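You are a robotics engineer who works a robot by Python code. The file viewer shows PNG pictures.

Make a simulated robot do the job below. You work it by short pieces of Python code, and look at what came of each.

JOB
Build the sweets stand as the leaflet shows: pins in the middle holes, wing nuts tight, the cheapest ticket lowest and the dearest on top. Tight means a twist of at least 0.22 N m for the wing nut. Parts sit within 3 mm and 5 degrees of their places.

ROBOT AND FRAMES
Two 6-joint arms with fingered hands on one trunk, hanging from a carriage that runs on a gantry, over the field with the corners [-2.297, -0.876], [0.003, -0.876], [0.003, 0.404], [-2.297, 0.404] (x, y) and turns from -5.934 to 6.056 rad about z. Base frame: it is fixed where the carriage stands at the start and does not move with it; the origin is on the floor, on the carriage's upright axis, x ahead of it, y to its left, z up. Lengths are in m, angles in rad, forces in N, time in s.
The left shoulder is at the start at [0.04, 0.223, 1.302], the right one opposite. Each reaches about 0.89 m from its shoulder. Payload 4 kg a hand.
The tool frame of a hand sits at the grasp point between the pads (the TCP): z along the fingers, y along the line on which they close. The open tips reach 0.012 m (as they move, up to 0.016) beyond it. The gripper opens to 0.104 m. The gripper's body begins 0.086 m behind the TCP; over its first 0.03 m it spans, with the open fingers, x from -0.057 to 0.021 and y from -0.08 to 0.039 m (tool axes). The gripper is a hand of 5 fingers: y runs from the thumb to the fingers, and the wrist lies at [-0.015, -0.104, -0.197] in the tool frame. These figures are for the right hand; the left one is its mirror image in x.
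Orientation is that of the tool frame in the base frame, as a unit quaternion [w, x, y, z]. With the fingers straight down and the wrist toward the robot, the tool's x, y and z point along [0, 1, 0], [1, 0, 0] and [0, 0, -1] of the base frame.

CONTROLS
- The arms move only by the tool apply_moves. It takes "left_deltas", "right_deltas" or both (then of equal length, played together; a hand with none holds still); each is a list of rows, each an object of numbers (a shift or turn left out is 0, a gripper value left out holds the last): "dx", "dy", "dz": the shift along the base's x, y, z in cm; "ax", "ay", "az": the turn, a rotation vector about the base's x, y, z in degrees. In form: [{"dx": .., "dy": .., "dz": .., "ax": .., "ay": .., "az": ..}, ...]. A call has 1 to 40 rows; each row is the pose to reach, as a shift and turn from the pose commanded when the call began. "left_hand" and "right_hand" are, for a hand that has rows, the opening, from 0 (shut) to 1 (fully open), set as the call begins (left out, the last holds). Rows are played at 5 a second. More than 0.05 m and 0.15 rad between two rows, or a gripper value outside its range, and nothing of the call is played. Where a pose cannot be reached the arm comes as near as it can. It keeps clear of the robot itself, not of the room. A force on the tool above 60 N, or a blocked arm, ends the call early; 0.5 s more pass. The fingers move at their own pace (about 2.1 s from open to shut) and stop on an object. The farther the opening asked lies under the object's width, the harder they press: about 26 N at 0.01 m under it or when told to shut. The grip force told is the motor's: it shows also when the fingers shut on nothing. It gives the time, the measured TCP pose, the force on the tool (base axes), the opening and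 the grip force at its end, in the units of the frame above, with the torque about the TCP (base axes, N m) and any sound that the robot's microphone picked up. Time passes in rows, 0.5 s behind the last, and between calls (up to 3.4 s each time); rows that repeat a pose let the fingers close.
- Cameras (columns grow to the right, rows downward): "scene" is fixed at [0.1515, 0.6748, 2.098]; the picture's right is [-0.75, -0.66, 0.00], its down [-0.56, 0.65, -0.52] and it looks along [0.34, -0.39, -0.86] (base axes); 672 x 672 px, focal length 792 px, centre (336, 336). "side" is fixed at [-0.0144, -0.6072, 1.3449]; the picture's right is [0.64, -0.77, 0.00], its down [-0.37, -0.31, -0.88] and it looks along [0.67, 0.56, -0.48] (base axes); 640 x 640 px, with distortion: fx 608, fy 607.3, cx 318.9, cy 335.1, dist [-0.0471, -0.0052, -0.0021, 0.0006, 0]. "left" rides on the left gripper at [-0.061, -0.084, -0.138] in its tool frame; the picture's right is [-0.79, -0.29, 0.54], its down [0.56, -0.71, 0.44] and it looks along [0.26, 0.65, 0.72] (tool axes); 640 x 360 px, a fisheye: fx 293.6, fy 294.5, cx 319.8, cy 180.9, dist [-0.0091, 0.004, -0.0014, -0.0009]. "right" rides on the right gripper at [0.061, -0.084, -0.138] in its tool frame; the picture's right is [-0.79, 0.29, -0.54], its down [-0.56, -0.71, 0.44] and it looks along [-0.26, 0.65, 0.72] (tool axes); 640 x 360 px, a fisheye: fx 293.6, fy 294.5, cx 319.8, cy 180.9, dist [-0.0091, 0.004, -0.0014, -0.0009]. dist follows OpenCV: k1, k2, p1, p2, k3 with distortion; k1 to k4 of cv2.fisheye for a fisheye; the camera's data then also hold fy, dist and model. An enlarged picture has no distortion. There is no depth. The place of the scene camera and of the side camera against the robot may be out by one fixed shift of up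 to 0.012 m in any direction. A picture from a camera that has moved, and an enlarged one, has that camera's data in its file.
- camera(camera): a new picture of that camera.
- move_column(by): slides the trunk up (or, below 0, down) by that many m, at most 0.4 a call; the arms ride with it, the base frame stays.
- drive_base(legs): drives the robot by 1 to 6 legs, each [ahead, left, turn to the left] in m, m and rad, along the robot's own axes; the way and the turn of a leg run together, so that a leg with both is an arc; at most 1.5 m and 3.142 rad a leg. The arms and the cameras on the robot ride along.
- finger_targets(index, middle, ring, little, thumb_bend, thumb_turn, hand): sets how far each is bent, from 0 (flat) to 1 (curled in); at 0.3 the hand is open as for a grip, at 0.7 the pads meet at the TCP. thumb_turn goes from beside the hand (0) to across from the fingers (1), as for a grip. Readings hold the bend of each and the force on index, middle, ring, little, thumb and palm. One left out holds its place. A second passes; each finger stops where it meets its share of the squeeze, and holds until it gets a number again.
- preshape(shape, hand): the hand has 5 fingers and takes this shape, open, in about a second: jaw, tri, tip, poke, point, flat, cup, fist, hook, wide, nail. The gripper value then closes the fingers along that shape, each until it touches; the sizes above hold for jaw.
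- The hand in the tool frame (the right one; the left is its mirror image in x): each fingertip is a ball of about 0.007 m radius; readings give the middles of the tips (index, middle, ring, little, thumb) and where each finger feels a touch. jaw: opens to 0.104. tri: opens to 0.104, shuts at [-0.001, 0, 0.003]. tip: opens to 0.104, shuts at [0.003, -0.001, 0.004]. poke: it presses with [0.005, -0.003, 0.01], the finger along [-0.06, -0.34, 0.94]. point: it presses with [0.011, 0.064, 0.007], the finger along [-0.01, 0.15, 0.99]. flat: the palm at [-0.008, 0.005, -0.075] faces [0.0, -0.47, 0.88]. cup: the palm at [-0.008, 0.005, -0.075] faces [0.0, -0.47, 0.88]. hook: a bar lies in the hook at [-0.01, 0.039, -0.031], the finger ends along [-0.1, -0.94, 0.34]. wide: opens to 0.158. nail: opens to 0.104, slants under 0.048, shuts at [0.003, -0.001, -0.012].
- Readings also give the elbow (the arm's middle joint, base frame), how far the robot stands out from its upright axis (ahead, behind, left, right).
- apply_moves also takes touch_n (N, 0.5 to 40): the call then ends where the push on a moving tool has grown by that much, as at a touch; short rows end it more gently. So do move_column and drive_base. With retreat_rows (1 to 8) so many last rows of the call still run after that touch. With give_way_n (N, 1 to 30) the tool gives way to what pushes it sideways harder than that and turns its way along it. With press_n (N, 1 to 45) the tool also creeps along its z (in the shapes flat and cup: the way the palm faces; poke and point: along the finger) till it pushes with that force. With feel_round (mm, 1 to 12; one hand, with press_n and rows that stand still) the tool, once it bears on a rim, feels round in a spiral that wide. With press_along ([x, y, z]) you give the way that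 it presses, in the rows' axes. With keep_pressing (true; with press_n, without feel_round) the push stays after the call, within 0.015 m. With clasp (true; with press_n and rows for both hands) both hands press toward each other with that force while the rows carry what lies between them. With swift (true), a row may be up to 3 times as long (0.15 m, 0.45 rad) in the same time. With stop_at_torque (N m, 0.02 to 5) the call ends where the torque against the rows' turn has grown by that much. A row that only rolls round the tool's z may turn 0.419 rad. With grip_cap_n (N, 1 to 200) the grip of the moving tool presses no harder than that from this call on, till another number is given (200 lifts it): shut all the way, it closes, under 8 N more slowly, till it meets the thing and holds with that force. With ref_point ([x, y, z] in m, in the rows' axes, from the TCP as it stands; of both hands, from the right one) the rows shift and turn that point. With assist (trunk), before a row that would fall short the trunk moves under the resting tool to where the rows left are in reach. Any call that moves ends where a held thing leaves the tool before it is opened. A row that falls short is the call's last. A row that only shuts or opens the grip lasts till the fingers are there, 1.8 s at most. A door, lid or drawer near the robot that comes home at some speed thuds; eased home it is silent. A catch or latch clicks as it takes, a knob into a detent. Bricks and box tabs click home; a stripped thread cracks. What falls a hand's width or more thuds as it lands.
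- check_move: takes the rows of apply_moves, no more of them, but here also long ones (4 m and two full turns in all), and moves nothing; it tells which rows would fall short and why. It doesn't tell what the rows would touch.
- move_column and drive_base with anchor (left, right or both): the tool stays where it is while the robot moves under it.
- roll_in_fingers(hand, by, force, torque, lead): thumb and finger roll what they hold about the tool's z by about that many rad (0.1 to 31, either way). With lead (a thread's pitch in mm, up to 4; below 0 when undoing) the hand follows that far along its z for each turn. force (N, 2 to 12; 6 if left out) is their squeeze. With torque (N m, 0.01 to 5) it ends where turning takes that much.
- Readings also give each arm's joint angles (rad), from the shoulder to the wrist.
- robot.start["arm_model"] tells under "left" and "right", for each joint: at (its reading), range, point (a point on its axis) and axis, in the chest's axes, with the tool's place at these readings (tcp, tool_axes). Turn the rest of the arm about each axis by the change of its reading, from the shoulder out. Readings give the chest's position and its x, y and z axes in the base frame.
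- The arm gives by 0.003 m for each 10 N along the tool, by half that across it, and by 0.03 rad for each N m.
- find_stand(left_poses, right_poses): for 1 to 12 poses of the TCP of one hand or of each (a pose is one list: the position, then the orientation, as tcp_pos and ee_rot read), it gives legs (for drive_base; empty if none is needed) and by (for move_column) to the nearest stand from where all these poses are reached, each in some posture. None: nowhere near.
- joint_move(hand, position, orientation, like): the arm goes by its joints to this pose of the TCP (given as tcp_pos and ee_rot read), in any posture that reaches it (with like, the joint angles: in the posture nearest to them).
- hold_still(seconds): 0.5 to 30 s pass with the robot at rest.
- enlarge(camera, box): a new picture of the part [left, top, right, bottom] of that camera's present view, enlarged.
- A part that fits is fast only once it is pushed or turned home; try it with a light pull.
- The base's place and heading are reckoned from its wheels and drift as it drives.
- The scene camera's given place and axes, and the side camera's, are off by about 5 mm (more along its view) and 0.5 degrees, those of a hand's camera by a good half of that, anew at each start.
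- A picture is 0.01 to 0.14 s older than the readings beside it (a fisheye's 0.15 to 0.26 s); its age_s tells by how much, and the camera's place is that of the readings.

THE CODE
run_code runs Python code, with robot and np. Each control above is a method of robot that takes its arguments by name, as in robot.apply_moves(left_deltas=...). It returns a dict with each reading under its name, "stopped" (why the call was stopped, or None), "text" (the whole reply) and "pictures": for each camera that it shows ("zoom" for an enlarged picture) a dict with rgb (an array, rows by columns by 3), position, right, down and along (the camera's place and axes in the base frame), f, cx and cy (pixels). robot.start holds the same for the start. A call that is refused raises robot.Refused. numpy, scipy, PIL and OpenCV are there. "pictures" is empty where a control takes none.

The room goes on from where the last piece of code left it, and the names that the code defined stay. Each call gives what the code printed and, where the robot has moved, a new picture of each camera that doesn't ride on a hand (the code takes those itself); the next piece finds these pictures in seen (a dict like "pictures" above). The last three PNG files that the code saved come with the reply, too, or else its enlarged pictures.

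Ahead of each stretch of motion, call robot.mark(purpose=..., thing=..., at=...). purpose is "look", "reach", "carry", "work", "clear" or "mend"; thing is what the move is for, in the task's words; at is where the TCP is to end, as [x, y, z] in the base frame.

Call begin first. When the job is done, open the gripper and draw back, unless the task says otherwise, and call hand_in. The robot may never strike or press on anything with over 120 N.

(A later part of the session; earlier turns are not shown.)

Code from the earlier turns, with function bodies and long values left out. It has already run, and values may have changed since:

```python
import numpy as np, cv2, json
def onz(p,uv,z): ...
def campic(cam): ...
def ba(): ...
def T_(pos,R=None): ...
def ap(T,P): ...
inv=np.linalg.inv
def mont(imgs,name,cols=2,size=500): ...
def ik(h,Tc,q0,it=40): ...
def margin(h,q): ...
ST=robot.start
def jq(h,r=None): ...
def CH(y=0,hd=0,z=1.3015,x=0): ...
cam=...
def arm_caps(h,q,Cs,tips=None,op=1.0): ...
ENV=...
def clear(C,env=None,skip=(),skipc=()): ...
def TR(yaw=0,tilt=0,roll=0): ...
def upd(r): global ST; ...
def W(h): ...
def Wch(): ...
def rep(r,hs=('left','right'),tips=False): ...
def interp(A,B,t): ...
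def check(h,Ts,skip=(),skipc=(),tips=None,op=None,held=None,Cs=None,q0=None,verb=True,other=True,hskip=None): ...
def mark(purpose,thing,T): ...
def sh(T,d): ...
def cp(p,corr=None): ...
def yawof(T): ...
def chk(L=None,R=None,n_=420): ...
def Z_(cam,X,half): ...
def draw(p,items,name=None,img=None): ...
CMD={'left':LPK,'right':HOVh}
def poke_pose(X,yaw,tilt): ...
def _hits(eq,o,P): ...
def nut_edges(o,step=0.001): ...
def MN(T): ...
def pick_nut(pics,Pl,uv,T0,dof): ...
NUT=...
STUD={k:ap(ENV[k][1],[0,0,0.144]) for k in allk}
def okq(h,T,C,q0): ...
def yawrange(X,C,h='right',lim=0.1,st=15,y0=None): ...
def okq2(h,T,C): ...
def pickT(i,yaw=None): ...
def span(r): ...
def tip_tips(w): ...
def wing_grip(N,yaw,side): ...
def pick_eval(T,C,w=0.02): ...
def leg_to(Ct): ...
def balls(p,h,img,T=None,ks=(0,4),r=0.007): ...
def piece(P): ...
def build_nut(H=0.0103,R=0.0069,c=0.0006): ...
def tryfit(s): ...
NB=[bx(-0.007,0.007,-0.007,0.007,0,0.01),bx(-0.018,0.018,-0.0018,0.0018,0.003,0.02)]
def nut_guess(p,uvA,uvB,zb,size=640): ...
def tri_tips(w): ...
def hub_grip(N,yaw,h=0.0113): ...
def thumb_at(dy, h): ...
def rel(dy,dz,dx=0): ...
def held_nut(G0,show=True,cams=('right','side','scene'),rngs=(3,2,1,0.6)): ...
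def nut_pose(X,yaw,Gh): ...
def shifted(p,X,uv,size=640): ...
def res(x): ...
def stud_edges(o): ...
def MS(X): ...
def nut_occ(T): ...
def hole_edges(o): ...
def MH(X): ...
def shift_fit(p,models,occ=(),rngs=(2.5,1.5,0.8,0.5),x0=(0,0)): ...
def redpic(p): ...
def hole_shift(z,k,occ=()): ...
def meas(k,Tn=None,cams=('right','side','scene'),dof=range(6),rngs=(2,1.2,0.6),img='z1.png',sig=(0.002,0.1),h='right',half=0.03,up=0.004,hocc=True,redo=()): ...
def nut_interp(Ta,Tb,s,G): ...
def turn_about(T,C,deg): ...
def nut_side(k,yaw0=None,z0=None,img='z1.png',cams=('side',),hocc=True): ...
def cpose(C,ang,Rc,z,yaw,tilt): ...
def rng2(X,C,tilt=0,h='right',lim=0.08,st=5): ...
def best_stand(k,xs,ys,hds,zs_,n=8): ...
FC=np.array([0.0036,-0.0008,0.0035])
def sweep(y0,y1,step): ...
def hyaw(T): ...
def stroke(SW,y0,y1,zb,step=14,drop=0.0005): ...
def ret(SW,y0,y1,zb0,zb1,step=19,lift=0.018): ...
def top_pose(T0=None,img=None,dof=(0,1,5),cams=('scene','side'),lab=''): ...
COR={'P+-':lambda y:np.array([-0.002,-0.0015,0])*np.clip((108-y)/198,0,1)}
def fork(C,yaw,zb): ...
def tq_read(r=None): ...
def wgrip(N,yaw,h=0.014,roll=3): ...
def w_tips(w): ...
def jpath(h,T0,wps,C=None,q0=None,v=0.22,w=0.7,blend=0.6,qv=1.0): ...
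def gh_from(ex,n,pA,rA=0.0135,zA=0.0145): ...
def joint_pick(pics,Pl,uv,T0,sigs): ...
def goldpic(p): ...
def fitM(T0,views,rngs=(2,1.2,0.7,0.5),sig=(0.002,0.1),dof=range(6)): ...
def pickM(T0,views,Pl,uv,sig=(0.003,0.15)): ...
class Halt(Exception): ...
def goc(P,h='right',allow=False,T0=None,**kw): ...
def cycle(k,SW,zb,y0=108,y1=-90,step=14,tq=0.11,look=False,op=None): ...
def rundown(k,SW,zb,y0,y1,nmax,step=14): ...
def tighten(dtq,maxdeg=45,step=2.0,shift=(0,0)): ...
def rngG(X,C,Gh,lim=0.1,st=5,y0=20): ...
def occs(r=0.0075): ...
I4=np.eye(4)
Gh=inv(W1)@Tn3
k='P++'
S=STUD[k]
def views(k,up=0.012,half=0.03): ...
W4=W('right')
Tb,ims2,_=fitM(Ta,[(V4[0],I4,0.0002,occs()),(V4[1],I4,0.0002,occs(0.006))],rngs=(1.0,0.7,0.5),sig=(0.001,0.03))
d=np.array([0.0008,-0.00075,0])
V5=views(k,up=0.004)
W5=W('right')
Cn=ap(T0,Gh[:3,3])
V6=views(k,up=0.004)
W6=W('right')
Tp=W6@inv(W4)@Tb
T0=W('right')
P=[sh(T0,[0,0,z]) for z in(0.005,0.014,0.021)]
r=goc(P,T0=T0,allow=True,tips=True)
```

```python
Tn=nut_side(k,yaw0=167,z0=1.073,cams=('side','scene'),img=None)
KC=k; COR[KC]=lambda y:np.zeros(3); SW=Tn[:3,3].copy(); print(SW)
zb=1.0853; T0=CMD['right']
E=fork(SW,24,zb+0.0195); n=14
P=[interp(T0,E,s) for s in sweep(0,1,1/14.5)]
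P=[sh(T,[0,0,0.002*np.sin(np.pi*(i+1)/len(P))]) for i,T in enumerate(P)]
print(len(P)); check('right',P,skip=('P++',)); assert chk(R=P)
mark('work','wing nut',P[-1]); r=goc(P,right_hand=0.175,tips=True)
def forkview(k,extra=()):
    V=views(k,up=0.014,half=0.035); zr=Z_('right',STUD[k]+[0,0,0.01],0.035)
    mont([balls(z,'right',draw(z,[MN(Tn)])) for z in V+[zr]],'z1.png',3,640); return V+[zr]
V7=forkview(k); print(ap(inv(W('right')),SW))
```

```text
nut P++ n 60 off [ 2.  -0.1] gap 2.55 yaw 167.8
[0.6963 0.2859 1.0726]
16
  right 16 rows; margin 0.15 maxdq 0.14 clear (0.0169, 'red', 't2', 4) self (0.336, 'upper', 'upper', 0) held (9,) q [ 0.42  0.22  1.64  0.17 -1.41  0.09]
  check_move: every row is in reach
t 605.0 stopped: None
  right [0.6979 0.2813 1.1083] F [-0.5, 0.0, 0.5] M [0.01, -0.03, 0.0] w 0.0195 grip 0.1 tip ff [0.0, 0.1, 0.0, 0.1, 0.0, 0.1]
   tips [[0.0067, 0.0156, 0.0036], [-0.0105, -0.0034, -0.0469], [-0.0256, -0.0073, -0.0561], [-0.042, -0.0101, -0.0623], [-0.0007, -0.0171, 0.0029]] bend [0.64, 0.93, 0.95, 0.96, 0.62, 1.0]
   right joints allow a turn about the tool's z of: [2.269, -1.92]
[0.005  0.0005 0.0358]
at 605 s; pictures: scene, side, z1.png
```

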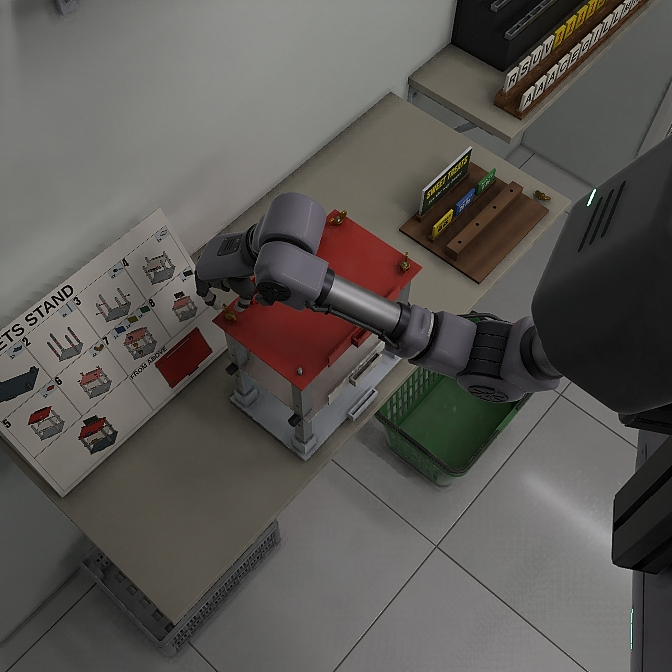

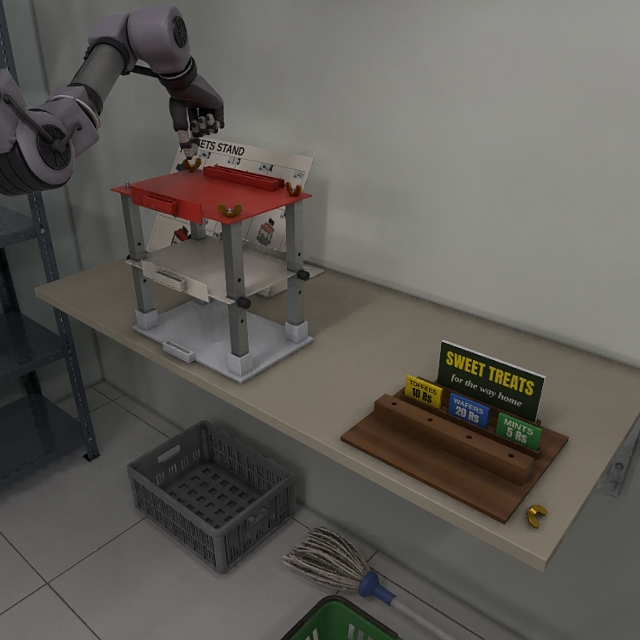

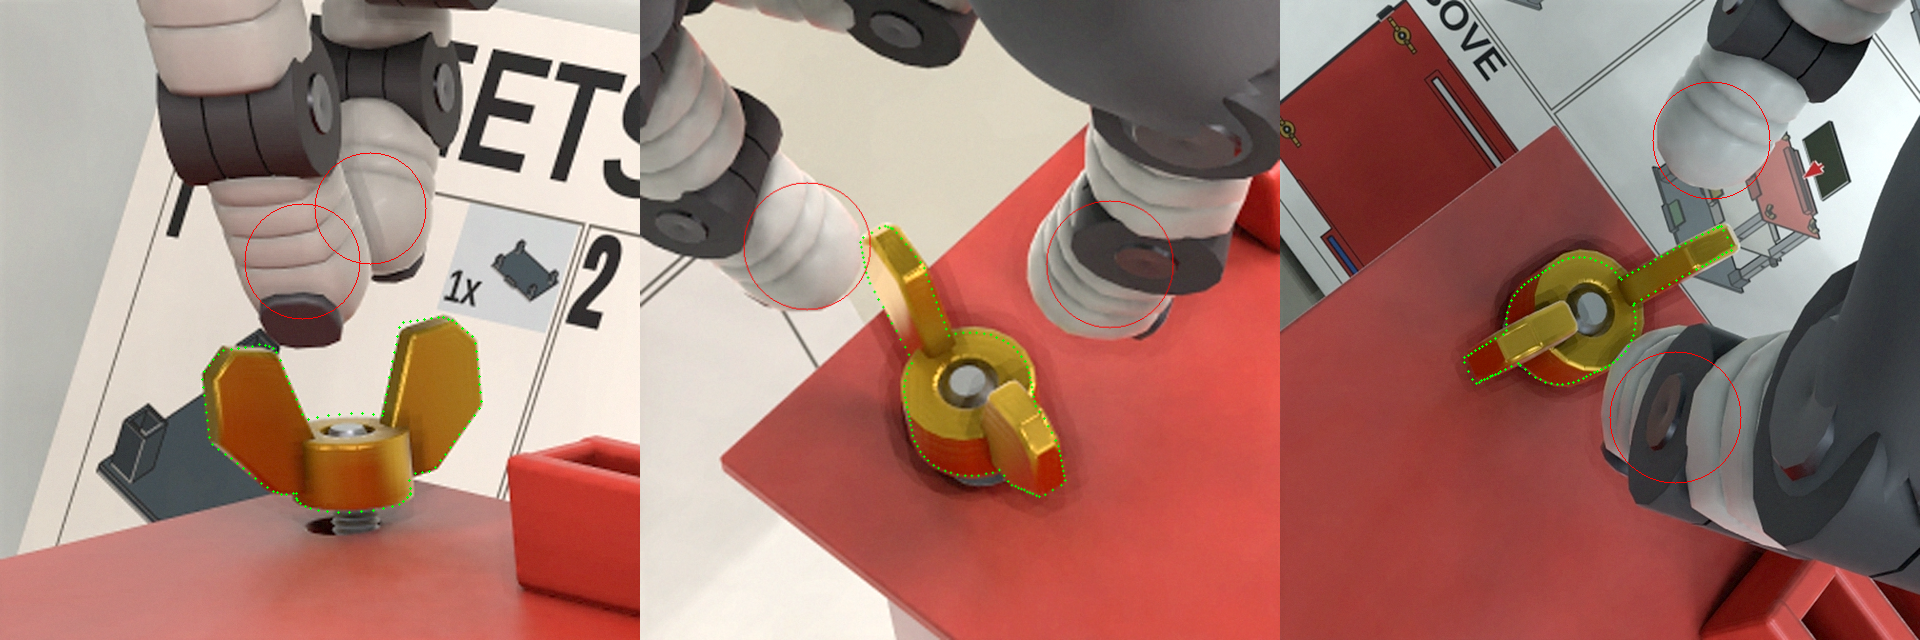

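```python
SW=np.array([0.6958,0.2858,1.0726]); zb=1.0858; CMD['right']=W('right')
P=stroke(SW,24,-90,zb,14); check('right',P,skip=('P++',)); assert chk(R=P)
mark('work','wing nut',P[-1]); r=goc(P,allow=True,stop_at_torque=0.11,tips=True); print(hyaw(W('right')))
Tn=nut_side(k,z0=1.0725); top_pose()
```

```text
right 12 rows; margin 0.11 maxdq 0.24 clear (0.0085, 'red', 't0', 11) self (0.336, 'upper', 'upper', 0) held (9,) q [ 0.85 -0.04  0.75 -0.61 -1.9   1.99]
  check_move: every row is in reach
t 607.9 stopped: None
  right [0.6921 0.2863 1.0895] F [-2.2, 0.1, -0.4] M [-0.02, 0.03, 0.01] w 0.018 grip 0.0 tip ff [0.3, 0.0, 0.0, 0.1, 2.0, 0.1]
   tips [[0.0067, 0.0156, 0.0036], [-0.0105, -0.0034, -0.0469], [-0.0256, -0.0073, -0.0561], [-0.042, -0.0101, -0.0623], [-0.0007, -0.0171, 0.0029]] bend [0.63, 0.93, 0.95, 0.96, 0.63, 1.0]
   right_touch: [-, -, -, -, [0.0062, -0.0146, 0.003]] | right joints allow a turn about the tool's z of: [0.349, -3.84]
-89.98775277945545
  nut P++ n 39 off [ 0.9 -0.7] gap 3.17 yaw 70.3
  top  off base [ 2.  -0.1 -0.1] yaw -0.06 corners {'P--': [1.8, -0.0], 'P+-': [1.9, -0.2], 'P++': [2.1, -0.1], 'P-+': [2.1, -0.0]}
at 608 s; pictures: scene, side, z1.png
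```

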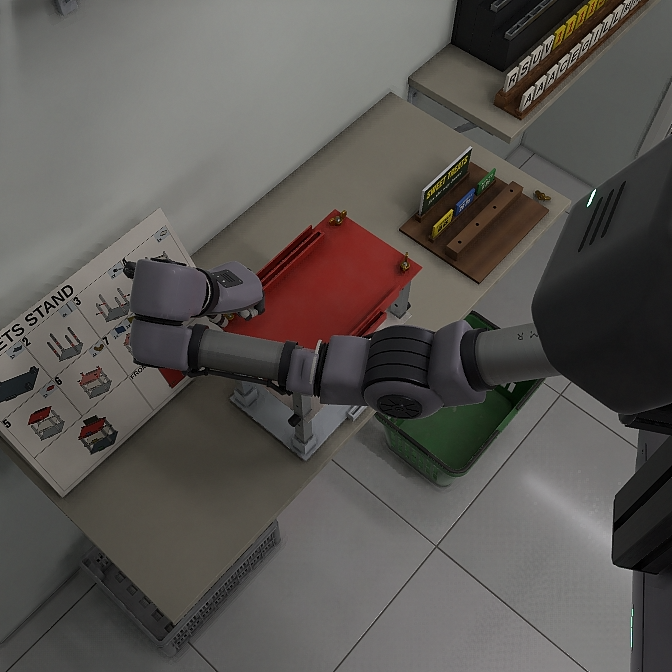

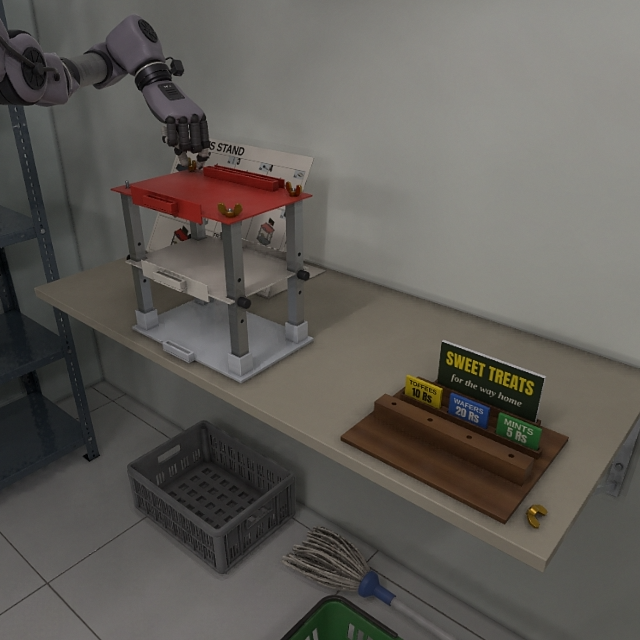

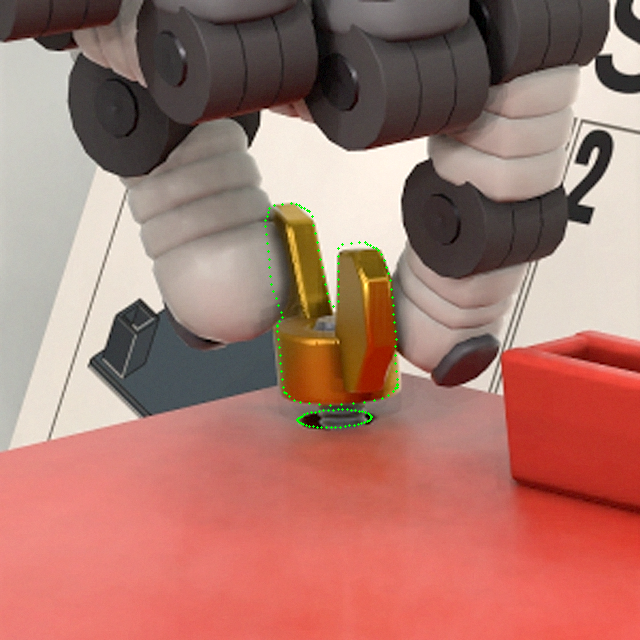

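```python
Pt=ret(SW,-90,108,zb,zb,lift=0.0195)+stroke(SW,108,-90,zb,14); check('right',Pt,skip=('P++',))
r,zb=rundown(k,SW,zb,108,-90,3); print(zb)
Tn=nut_side(k,yaw0=70,z0=1.0715); top_pose()
```

```text
right 31 rows; margin 0.11 maxdq 0.34 clear (0.0083, 'red', 't0', 29) self (0.336, 'upper', 'upper', 0) held (9,) q [ 0.85 -0.04  0.74 -0.61 -1.9   1.99]
t 615.1 stopped: None
  right [0.6934 0.2859 1.0888] F [-0.7, 0.1, 0.6] M [0.03, 0.0, 0.0] w 0.0143 grip 0.9 tip ff [1.2, 0.0, 0.0, 0.0, 1.7, 0.0]
   right_touch: [[0.002, 0.0091, 0.0041], -, -, -, [0.005, -0.0118, 0.0023]] | right joints allow a turn about the tool's z of: [0.349, -3.84]
  yaw -90.0
t 622.5 stopped: None
  right [0.6926 0.2862 1.0872] F [-2.3, -0.1, 0.5] M [-0.03, 0.0, 0.0] w 0.0194 grip 0.1 tip ff [0.3, 0.0, 0.1, 0.1, 2.1, 0.1]
   right_touch: [[0.0011, 0.0135, 0.0043], -, -, -, [0.006, -0.0149, 0.0033]] | right joints allow a turn about the tool's z of: [0.349, -3.84]
  yaw -90.1
t 629.8 stopped: None
  right [0.6928 0.287  1.0869] F [-1.2, -0.2, 0.2] M [0.01, -0.01, 0.02] w 0.0199 grip 0.2 tip ff [0.6, 0.0, 0.0, 0.1, 1.8, 0.0]
   right_touch: [[0.0016, 0.0135, 0.0048], -, -, -, [0.007, -0.0155, 0.0034]] | right joints allow a turn about the tool's z of: [0.349, -3.84]
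  yaw -89.9
1.0843000000000003
  nut P++ n 19 off [ 0.7 -0.3] gap 1.30 yaw 63.9
  top  off base [ 2.  -0.  -0.1] yaw -0.05 corners {'P--': [1.9, 0.0], 'P+-': [1.9, -0.1], 'P++': [2.1, -0.1], 'P-+': [2.1, 0.0]}
at 630 s; pictures: scene, side, z1.png
```

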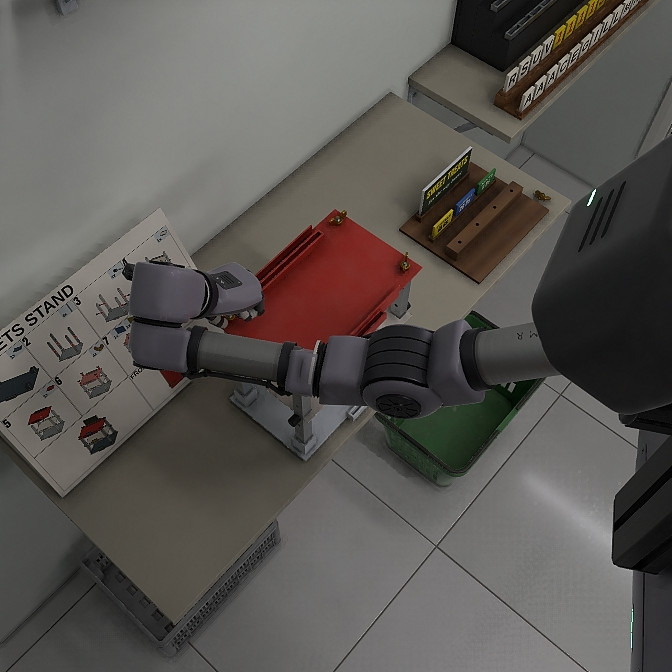

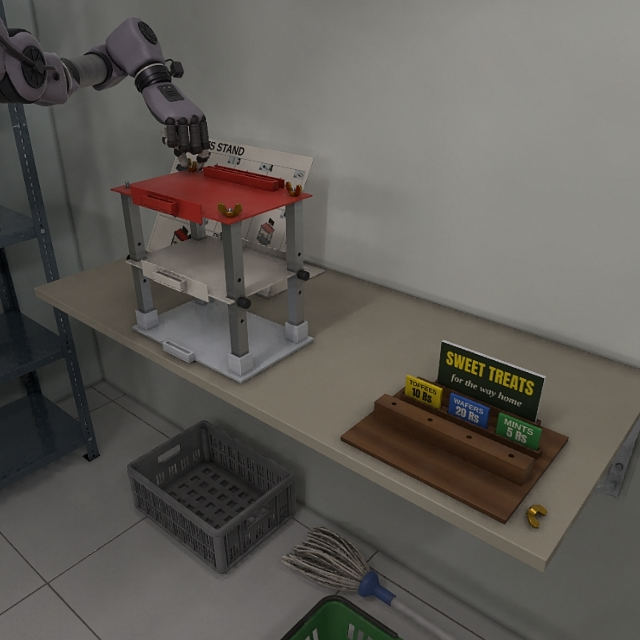

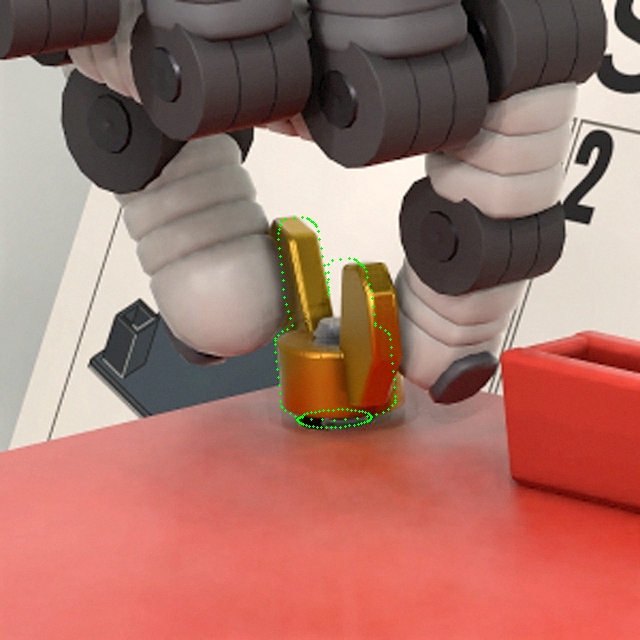

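```python
r,zb=rundown(k,SW,zb,108,-90,5); print(zb); tq_read(r)
Tn=nut_side(k,z0=1.070); top_pose()
```

```text
t 637.0 stopped: None
  right [0.6933 0.2849 1.0863] F [-1.7, -0.1, -0.6] M [-0.05, 0.01, 0.06] w 0.0192 grip 0.0 tip ff [0.1, 0.0, 0.0, 0.0, 1.6, 0.0]
   right_touch: [-, -, -, -, [0.007, -0.0142, 0.0033]] | right joints allow a turn about the tool's z of: [0.349, -3.84]
  yaw -90.0
t 644.3 stopped: None
  right [0.6926 0.2853 1.0856] F [-0.7, 1.6, 0.4] M [0.01, 0.02, 0.03] w 0.018 grip 0.1 tip ff [0.8, 0.0, 0.0, 0.0, 1.8, 0.0]
   right_touch: [[0.0013, 0.0141, 0.004], -, -, -, [0.006, -0.0152, 0.003]] | right joints allow a turn about the tool's z of: [0.349, -3.84]
  yaw -89.8
t 652.2 stopped: None
  right [0.6918 0.2854 1.0849] F [-1.3, 0.1, 0.4] M [-0.02, 0.03, 0.03] w 0.0177 grip 0.1 tip ff [0.5, 0.0, 0.0, 0.0, 1.7, 0.1]
   right_touch: [[0.0014, 0.0141, 0.004], -, -, -, [0.0068, -0.0149, 0.0038]] | right joints allow a turn about the tool's z of: [0.349, -3.84]
  yaw -89.8
t 659.3 stopped: stopped in row 18 (right hand): the torque grew by the amount asked; the commanded pose is now the measured one
  right [0.6936 0.2845 1.0853] F [-4.5, -0.7, 0.4] M [-0.03, 0.02, 0.16] w 0.0191 grip 0.1 tip ff [3.6, 0.1, 0.1, 0.1, 7.3, 0.0]
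   right_touch: [[0.0018, 0.0152, 0.005], -, -, -, [0.0047, -0.0173, 0.0011]] | right joints allow a turn about the tool's z of: [0.524, -3.665] | stopped in row 18 (right hand): the torque grew by the amount asked; the commanded pose is now the measured one
  yaw -82.9
1.0823000000000005
  torque: wrist Mz 0.160 fingers 0.177 (span 32.6 mm) yaw -82.9
  nut P++ n 36 off [ 1.5 -0.9] gap -0.71 yaw 85.4
  top  off base [ 2.9  0.4 -0.1] yaw -0.15 corners {'P--': [2.6, 0.6], 'P+-': [2.6, 0.2], 'P++': [3.3, 0.2], 'P-+': [3.3, 0.6]}
at 659 s; pictures: scene, side, z1.png
```

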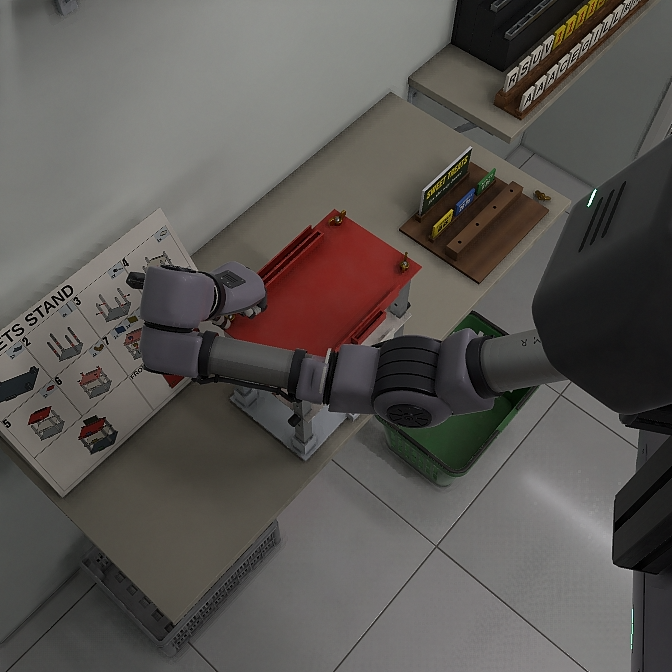

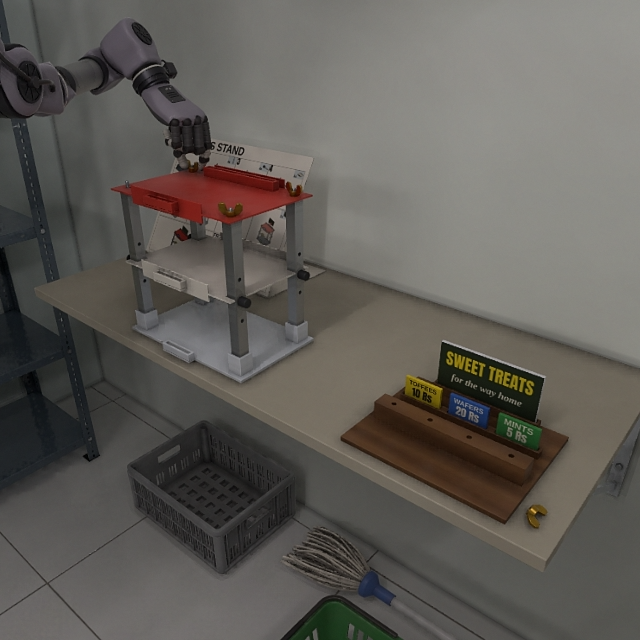

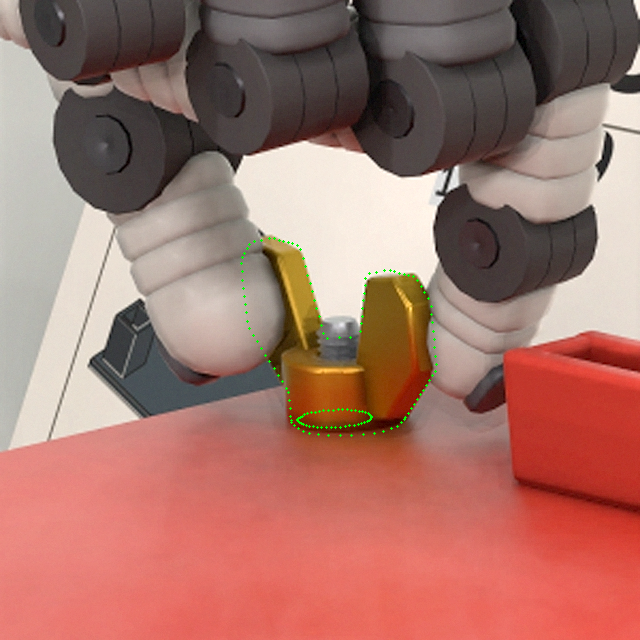

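```python
T0=CMD['right']; C=ap(T0,FC)
Pq=[sh(turn_about(T0,C,-3*i),np.r_[np.array([-0.0015,0])*min(1,i/3),0]) for i in range(1,9)]
check('right',Pq,skip=('P++',)); ok=chk(R=Pq); print([round(margin('right',ik('right',inv(Wch())@T,jq('right'),60)[0]),2) for T in Pq])
```

```text
right 8 rows; margin 0.09 maxdq 0.07 clear (0.0048, 'red', 't0', 0) self (0.336, 'upper', 'upper', 0) held (9,) q [ 1.   -0.02  0.45 -0.48 -1.91  2.34]
  check_move: every row is in reach
[np.float64(0.14), np.float64(0.13), np.float64(0.11), np.float64(0.1), np.float64(0.09), np.float64(0.09), np.float64(0.09), np.float64(0.09)]
at 659 s; pictures: scene, side
```

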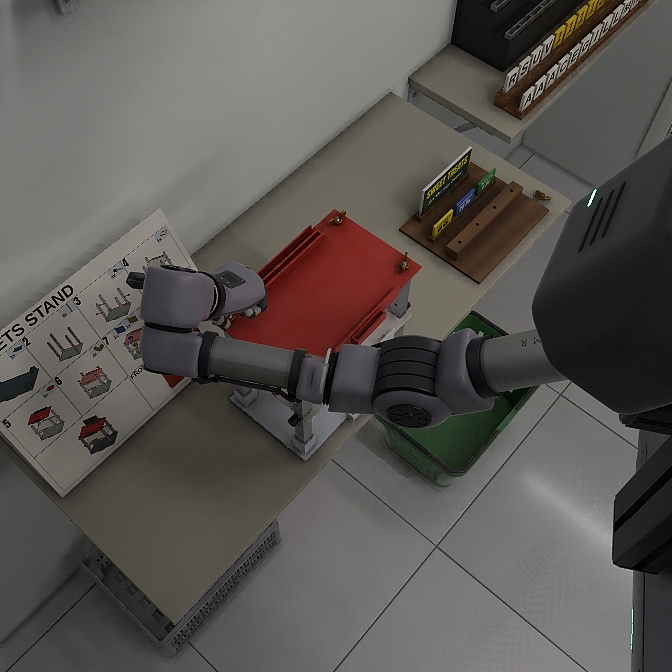

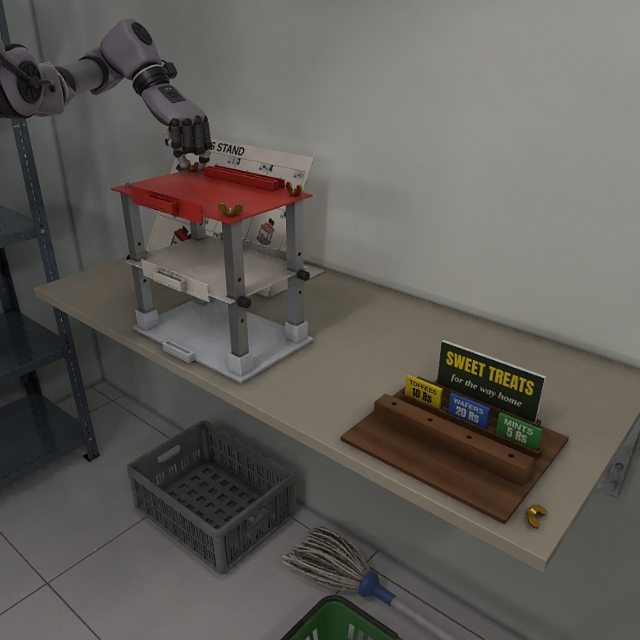

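```python
r=tighten(0.18,maxdeg=24,step=3,shift=(-0.0015,0))
Tn=nut_side(k,z0=1.070); top_pose()
```

```text
t 661.3 stopped: None
  right [0.6921 0.2861 1.0845] F [-3.2, -1.4, 1.7] M [-0.03, -0.01, 0.31] w 0.0186 grip 0.0 tip ff [8.0, 0.1, 0.1, 0.0, 10.3, 0.1]
   tips [[0.0076, 0.0163, 0.0038], [-0.0103, -0.0043, -0.0469], [-0.026, -0.0087, -0.0542], [-0.0417, -0.0101, -0.0625], [-0.0002, -0.017, 0.0023]] bend [0.63, 0.93, 0.95, 0.96, 0.63, 1.0]
   right_touch: [[0.0023, 0.015, 0.0037], -, -, -, [0.005, -0.0165, 0.0036]] | right joints allow a turn about the tool's z of: [0.0, -4.189]
  torque: wrist Mz 0.310 fingers 0.287 (span 31.6 mm) yaw -106.4
  nut P++ n 28 off [ 0.7 -0.5] gap -0.58 yaw 49.1
  top  off base [ 2.5  0.6 -0.1] yaw -0.23 corners {'P--': [2.0, 0.9], 'P+-': [2.0, 0.3], 'P++': [3.0, 0.3], 'P-+': [3.0, 0.9]}
at 661 s; pictures: scene, side, z1.png
```

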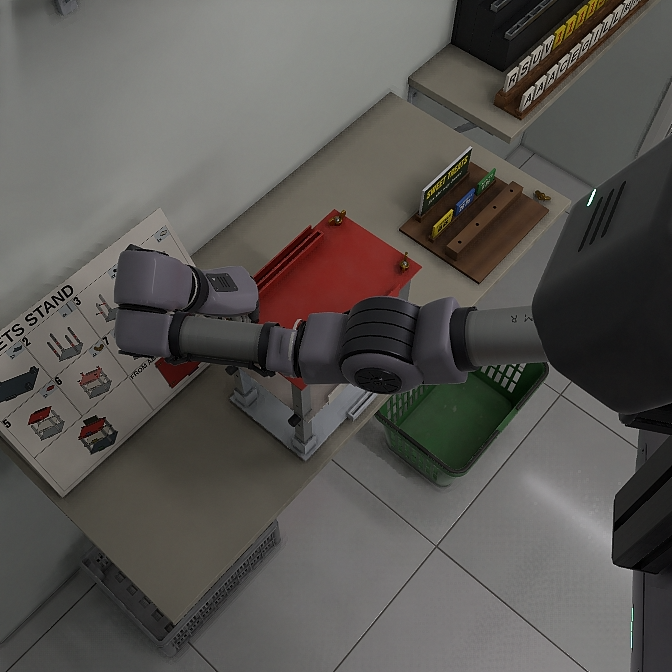

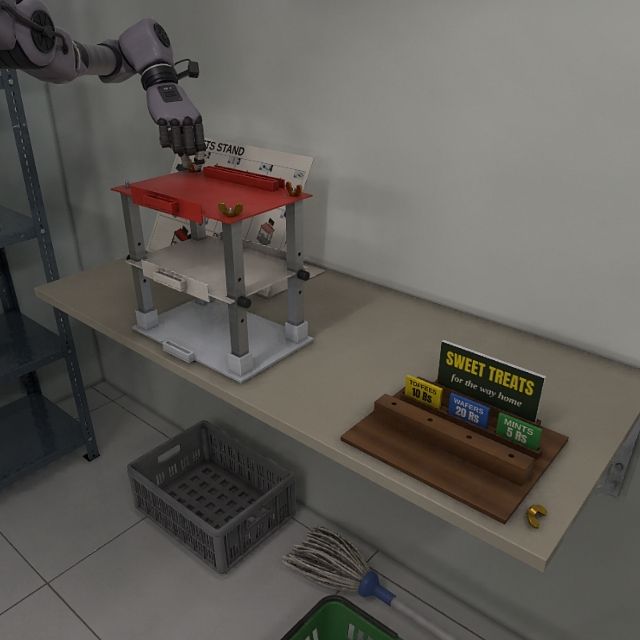

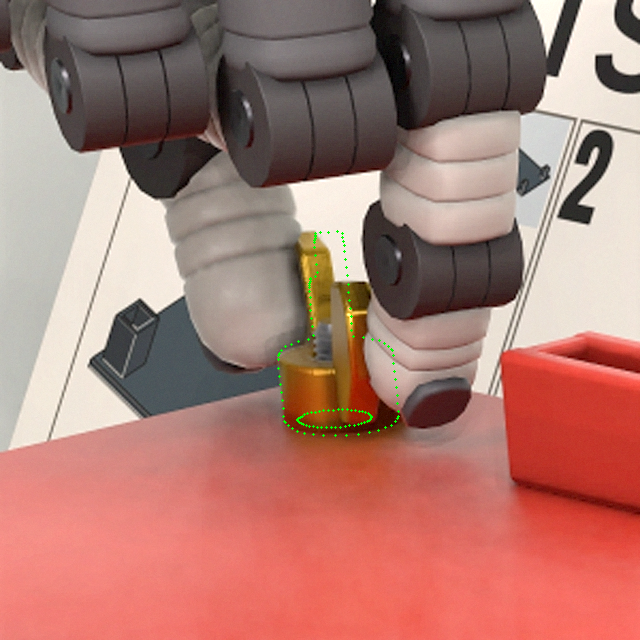

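```python
T0=CMD['right']; C=ap(T0,FC)
P=[turn_about(T0,C,4),sh(turn_about(T0,C,11),[0,0,.001]),sh(turn_about(T0,C,19),[0,0,.008]),sh(turn_about(T0,C,27),[0,0,.022]),sh(turn_about(T0,C,33),[0,0,.040])]
check('right',P,skip=('P++',)); mark('clear','wing nut',P[-1]); r=goc(P,allow=True,tips=True)
T=nut_side('P++',z0=1.070,cams=('side','scene')); ENV['nutP++']=(NB,T)
top_pose()
N3=NUT[3]; pics=[Z_(c,N3[:3,3]+[0,-0.003,0.0],0.05) for c in('side','scene')]
mont([draw(z,[MN(N3),(ENV['rack'][0][:1],np.eye(4)),ENV['table']]) for z in pics if z is not None],'z2.png',2,800)
```

```text
right 5 rows; margin 0.09 maxdq 0.17 clear (0.0048, 'red', 't0', 0) self (0.336, 'upper', 'upper', 0) held (9,) q [ 0.75 -0.05  1.04 -0.7  -1.88  1.64]
t 663.5 stopped: None
  right [0.6929 0.2874 1.1255] F [-0.2, -0.8, 0.5] M [0.04, 0.02, 0.04] w 0.0188 grip 0.1 tip ff [0.0, 0.0, 0.0, 0.1, 0.1, 0.0]
   tips [[0.0076, 0.0157, 0.0033], [-0.0103, -0.0043, -0.0469], [-0.026, -0.0087, -0.0542], [-0.0417, -0.0101, -0.0625], [-0.0002, -0.017, 0.0023]] bend [0.64, 0.93, 0.95, 0.96, 0.63, 1.0]
   right joints allow a turn about the tool's z of: [0.349, -3.84]
  nut P++ n 39 off [0.6 0.9] gap -0.96 yaw 63.6
  top  off base [ 1.2 -0.1 -0.1] yaw 0.39 corners {'P--': [2.1, -0.5], 'P+-': [2.1, 0.4], 'P++': [0.3, 0.4], 'P-+': [0.4, -0.6]}
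at 664 s; pictures: scene, side, z1.png, z2.png
```

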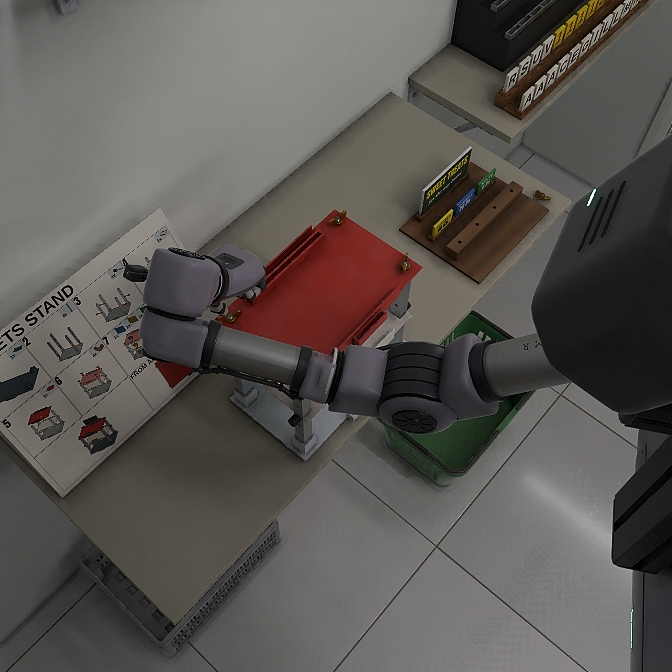

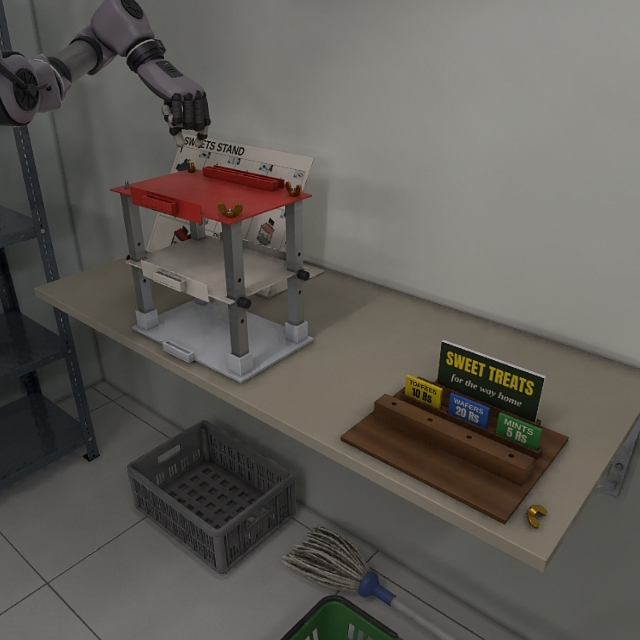

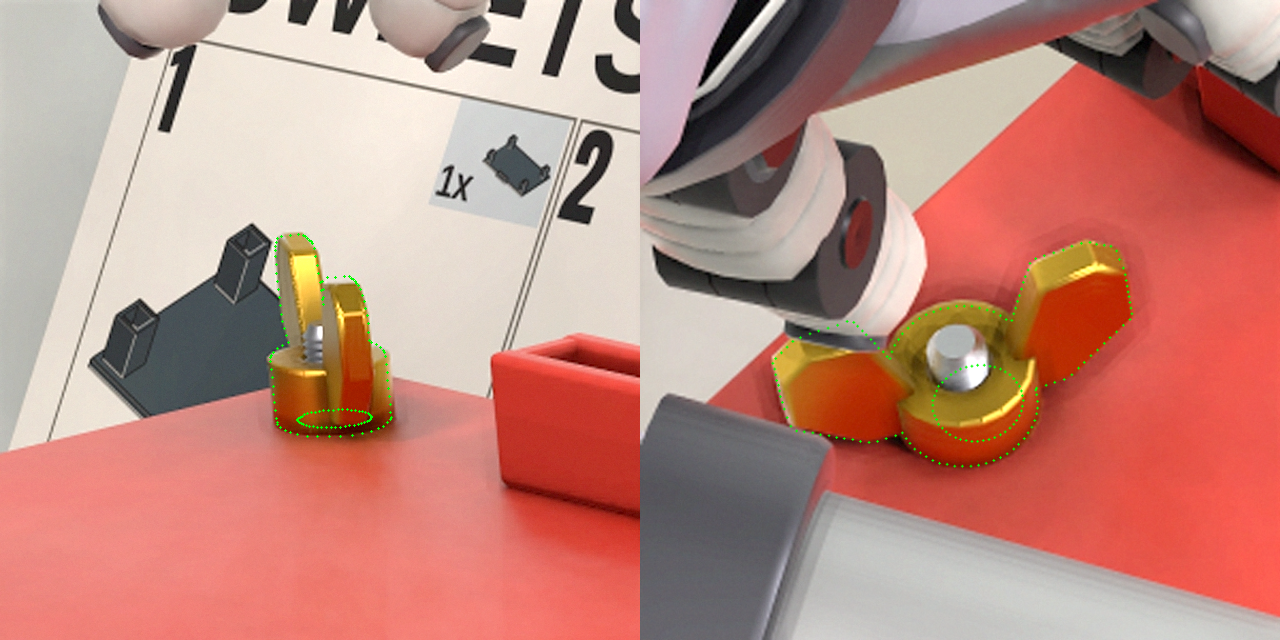

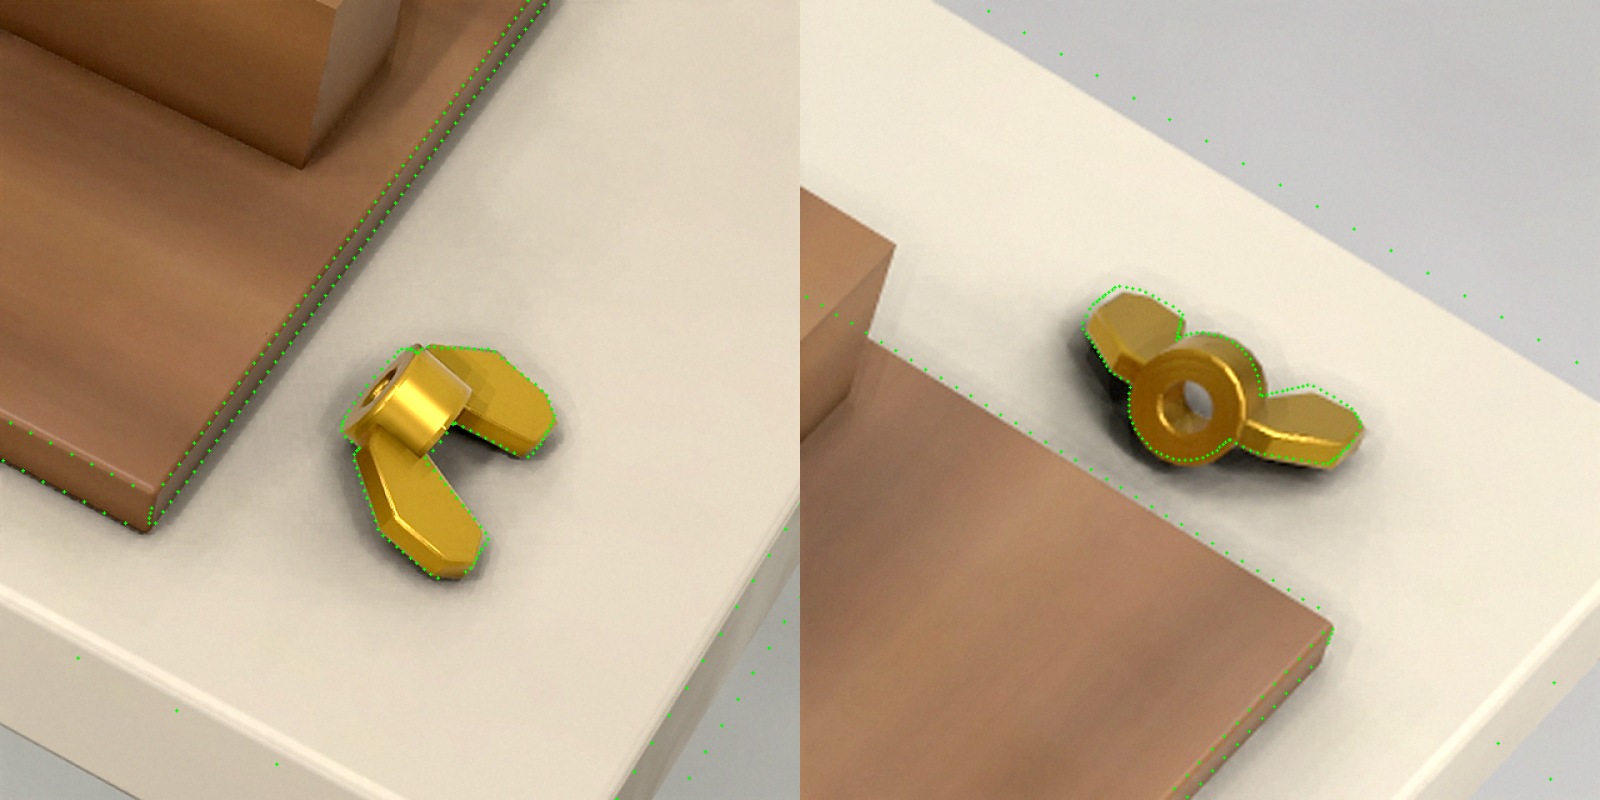

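```python
kk=pics[0]['rgb'].shape[0]/800
for z,pts in((pics[0],[(799,487),(612,799),(0,590),(380,799)]),(pics[1],[(135,0),(799,400),(799,585),(590,799)])):
    print([np.round(onz(cp(z),np.array(p)*z['rgb'].shape[0]/800,0.7985),4).tolist() for p in pts])
print('plate corner',onz(cp(pics[0]),np.array([153,489])*kk,0.8058),onz(cp(pics[1]),np.array([533,625])*pics[1]['rgb'].shape[0]/800,0.8058))
N3f,ims,_=fitM(N3,[(pics[0],I4,0.0005,()),(pics[1],I4,0.001,())],rngs=(1.5,1,0.6),sig=(0.001,0.05)); print(N3f); mont(ims,'z1.png',2,640)
Xn=np.array([0.56,-0.468,0.82]); cam=cp(campic('side'))['position']
def los(h,q,C,X,cam):
    best=9
    for a,b,r,n in arm_caps(h,q,C,op=0.2):
        if n in('upper','elbow','fore','wh','wrist'):
            A_=a+(b-a)*np.linspace(0,1,8)[:,None]; u=(X-cam)/np.linalg.norm(X-cam); d=A_-cam; best=min(best,np.linalg.norm(d-np.outer(d@u,u),axis=1).min()-r)
    return round(best,3)
for y in(0.06,0.02,-0.02,-0.06,-0.11):
    for cz in(1.2,1.25,1.3,1.35):
        C=CH(y,29,cz,0.002); o=[]
        for T in(poke_pose(Xn,93,10),wgrip(T_([0.56,-0.468,0.7985]),90)):
            m,q=okq2('right',T,C); o.append((round(float(m),2),None if q is None else float(los('right',q,C,Xn,cam))))
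        print(y,cz,o)
```

```text
[[0.5883, -0.5087, 0.7985], [0.5243, -0.5094, 0.7985], [0.5075, -0.4389, 0.7985], [0.5065, -0.4883, 0.7985]]
[[0.6245, -0.5076, 0.7985], [0.524, -0.5072, 0.7985], [0.5075, -0.4816, 0.7985], [0.5082, -0.4355, 0.7985]]
plate corner [ 0.528  -0.4484  0.8058] [ 0.5267 -0.4479  0.8058]
  fitM d [-0.2 -0.1 -0. ] [-0.6  0.1 -0.2] shifts [ 0.1 -0.1  0.1 -0.5  0.4 -0.4] n [63, 83]
[[ 0.9987  0.0057  0.0516  0.5597]
 [ 0.0501 -0.3699 -0.9277 -0.4631]
 [ 0.0138  0.9291 -0.3697  0.8078]
 [ 0.      0.      0.      1.    ]]
Traceback (most recent call last):
  File "code308", line 6, in <module>
    Xn=np.array([0.56,-0.468,0.82]); cam=cp(campic('side'))['position']
                                         ~~^^^^^^^^^^^^^^^^
  File "code29", line 9, in cp
    q=_cp0(p,corr)
  File "code12", line 5, in cp
    c=(corr or CORR)[p['cam']]; R=camR(p); q=dict(p)
                     ~^^^^^^^
KeyError: 'cam'
at 664 s; pictures: z1.png
```

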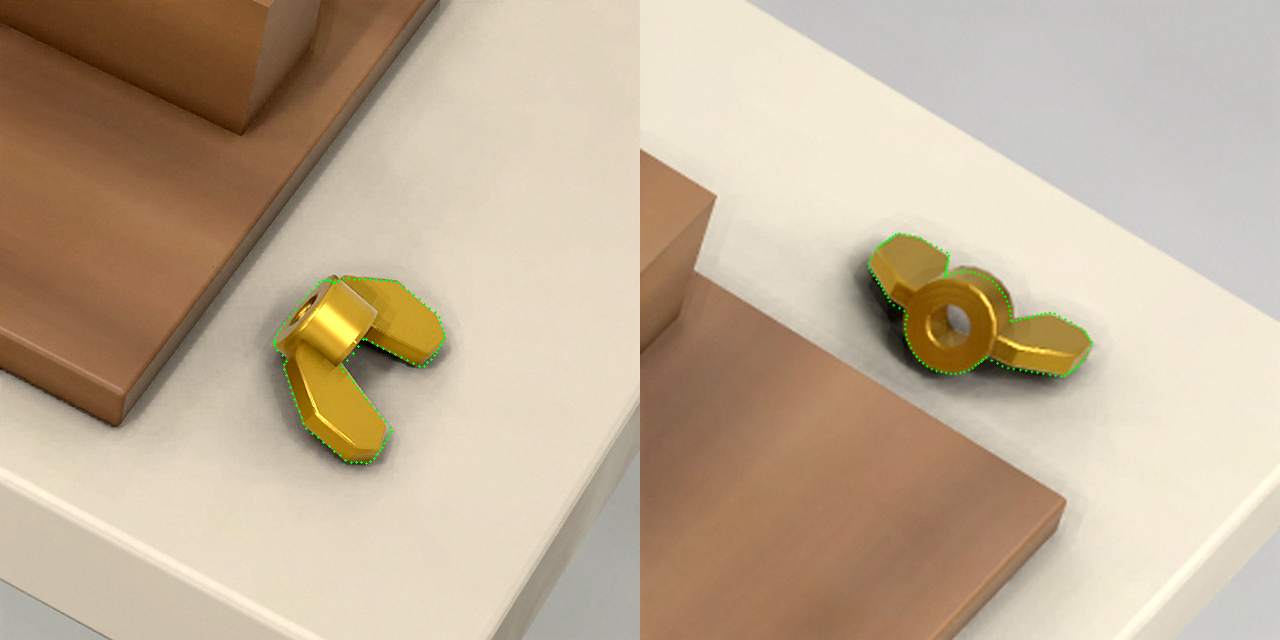

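```python
NUT[3]=N3=N3f
Xn=np.array([0.56,-0.468,0.82]); cam=cp(pics[0])['position']
def los(h,q,C,X,cam):
    best=9
    for a,b,r,n in arm_caps(h,q,C,op=0.2):
        if n in('upper','elbow','fore','wh','wrist'):
            A_=a+(b-a)*np.linspace(0,1,8)[:,None]; u=(X-cam)/np.linalg.norm(X-cam); d=A_-cam; best=min(best,np.linalg.norm(d-np.outer(d@u,u),axis=1).min()-r)
    return round(best,3)
for y in(0.06,0.02,-0.02,-0.06,-0.11):
    for cz in(1.2,1.25,1.3,1.35):
        C=CH(y,29,cz,0.002); o=[]
        for T in(poke_pose(Xn,93,10),wgrip(T_([0.56,-0.468,0.7985]),90)):
            m,q=okq2('right',T,C); o.append((round(float(m),2),None if q is None else float(los('right',q,C,Xn,cam))))
        print(y,cz,o)
```

```text
0.06 1.2 [(-1.0, None), (0.38, 0.064)]
0.06 1.25 [(-1.0, None), (-1.0, None)]
0.06 1.3 [(-1.0, None), (-1.0, None)]
0.06 1.35 [(-1.0, None), (-1.0, None)]
0.02 1.2 [(0.23, 0.046), (0.36, 0.082)]
0.02 1.25 [(-1.0, None), (0.52, 0.061)]
0.02 1.3 [(-1.0, None), (0.22, 0.08)]
0.02 1.35 [(-1.0, None), (-1.0, None)]
-0.02 1.2 [(0.48, 0.035), (-1.0, None)]
-0.02 1.25 [(0.39, 0.042), (0.61, 0.055)]
-0.02 1.3 [(-1.0, None), (0.59, 0.054)]
-0.02 1.35 [(-1.0, None), (0.24, 0.082)]
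-0.06 1.2 [(0.27, 0.047), (-1.0, None)]
-0.06 1.25 [(0.58, 0.022), (0.53, 0.059)]
-0.06 1.3 [(0.47, 0.04), (0.73, 0.033)]
-0.06 1.35 [(-1.0, None), (0.58, 0.052)]
-0.11 1.2 [(0.04, 0.067), (-1.0, None)]
-0.11 1.25 [(0.56, 0.021), (0.54, 0.056)]
-0.11 1.3 [(0.64, 0.016), (0.84, 0.026)]
-0.11 1.35 [(0.5, 0.038), (0.74, 0.019)]
at 664 s; pictures: none, as the robot has not moved
```

```python
rim=ap(N3,[0,0.007,0.0006]); print('rim',rim); yb=np.degrees(np.arctan2(-N3[1,2],-N3[0,2])); print(yb)
Ct=CH(-0.06,yawof(Wch()),1.27,0.002); Dm=Ct[:3,3]-Wch()[:3,3]; print(Dm)
Hv=poke_pose(rim+[0,0,0.007+0.018],yb,10); m,qg=okq2('right',Hv,Ct); print(m,qg)
E=sh(Hv,-Dm); print(E[:3,3]); T0=CMD['right']
pk=[[0.0056,-0.0006,0.0034],[-0.01,-0.005,-0.05],[-0.026,-0.007,-0.056],[-0.042,-0.01,-0.062],[0.0,-0.03,-0.04]]
via=[T_([0.66,0.23,1.145],TR(-25)),T_([0.61,0.11,1.15],TR(35)),T_([0.575,-0.03,1.12],TR(75,6))]
P=jpath('right',T0,via+[(E,qg)],w=0.8); print(len(P)); check('right',P,tips=pk); chk(R=P)
print(np.round([np.r_[T[:3,3],hyaw(T),T[2,2]] for T in P[::2]],3))
for s in np.linspace(0,1,5):
    C=sh(Wch(),[0,Dm[1]*s,0]); print(clear(arm_caps('right',qg,C,pk)),clear(arm_caps('left',jq('left'),C,ST['left_fingertips'])))
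for s in np.linspace(0,1,4):
    C=sh(Wch(),[0,Dm[1],Dm[2]*s]); print(clear(arm_caps('right',qg,C,pk)),clear(arm_caps('left',jq('left'),C,ST['left_fingertips'])))
```

```text
rim [ 0.5598 -0.4663  0.8141]
93.18451042861712
[-0.0025 -0.3695 -0.2094]
0.5732726635408254 [-0.1709  1.2588  1.0221  2.2172 -1.4339 -1.8644]
[ 0.5679 -0.0965  1.0517]
Traceback (most recent call last):
  File "code310", line 7, in <module>
    P=jpath('right',T0,via+[(E,qg)],w=0.8); print(len(P)); check('right',P,tips=pk); chk(R=P)
  File "code251", line 6, in jpath
    T,seed=wp if isinstance(wp,tuple) else (wp,Q[-1]); q,ok=ik(h,inv(C)@T,seed,80); assert ok,T[:3,3]; Q.append(q)
                                                                                           ^^
AssertionError: [0.61 0.11 1.15]
at 664 s; pictures: none, as the robot has not moved
```

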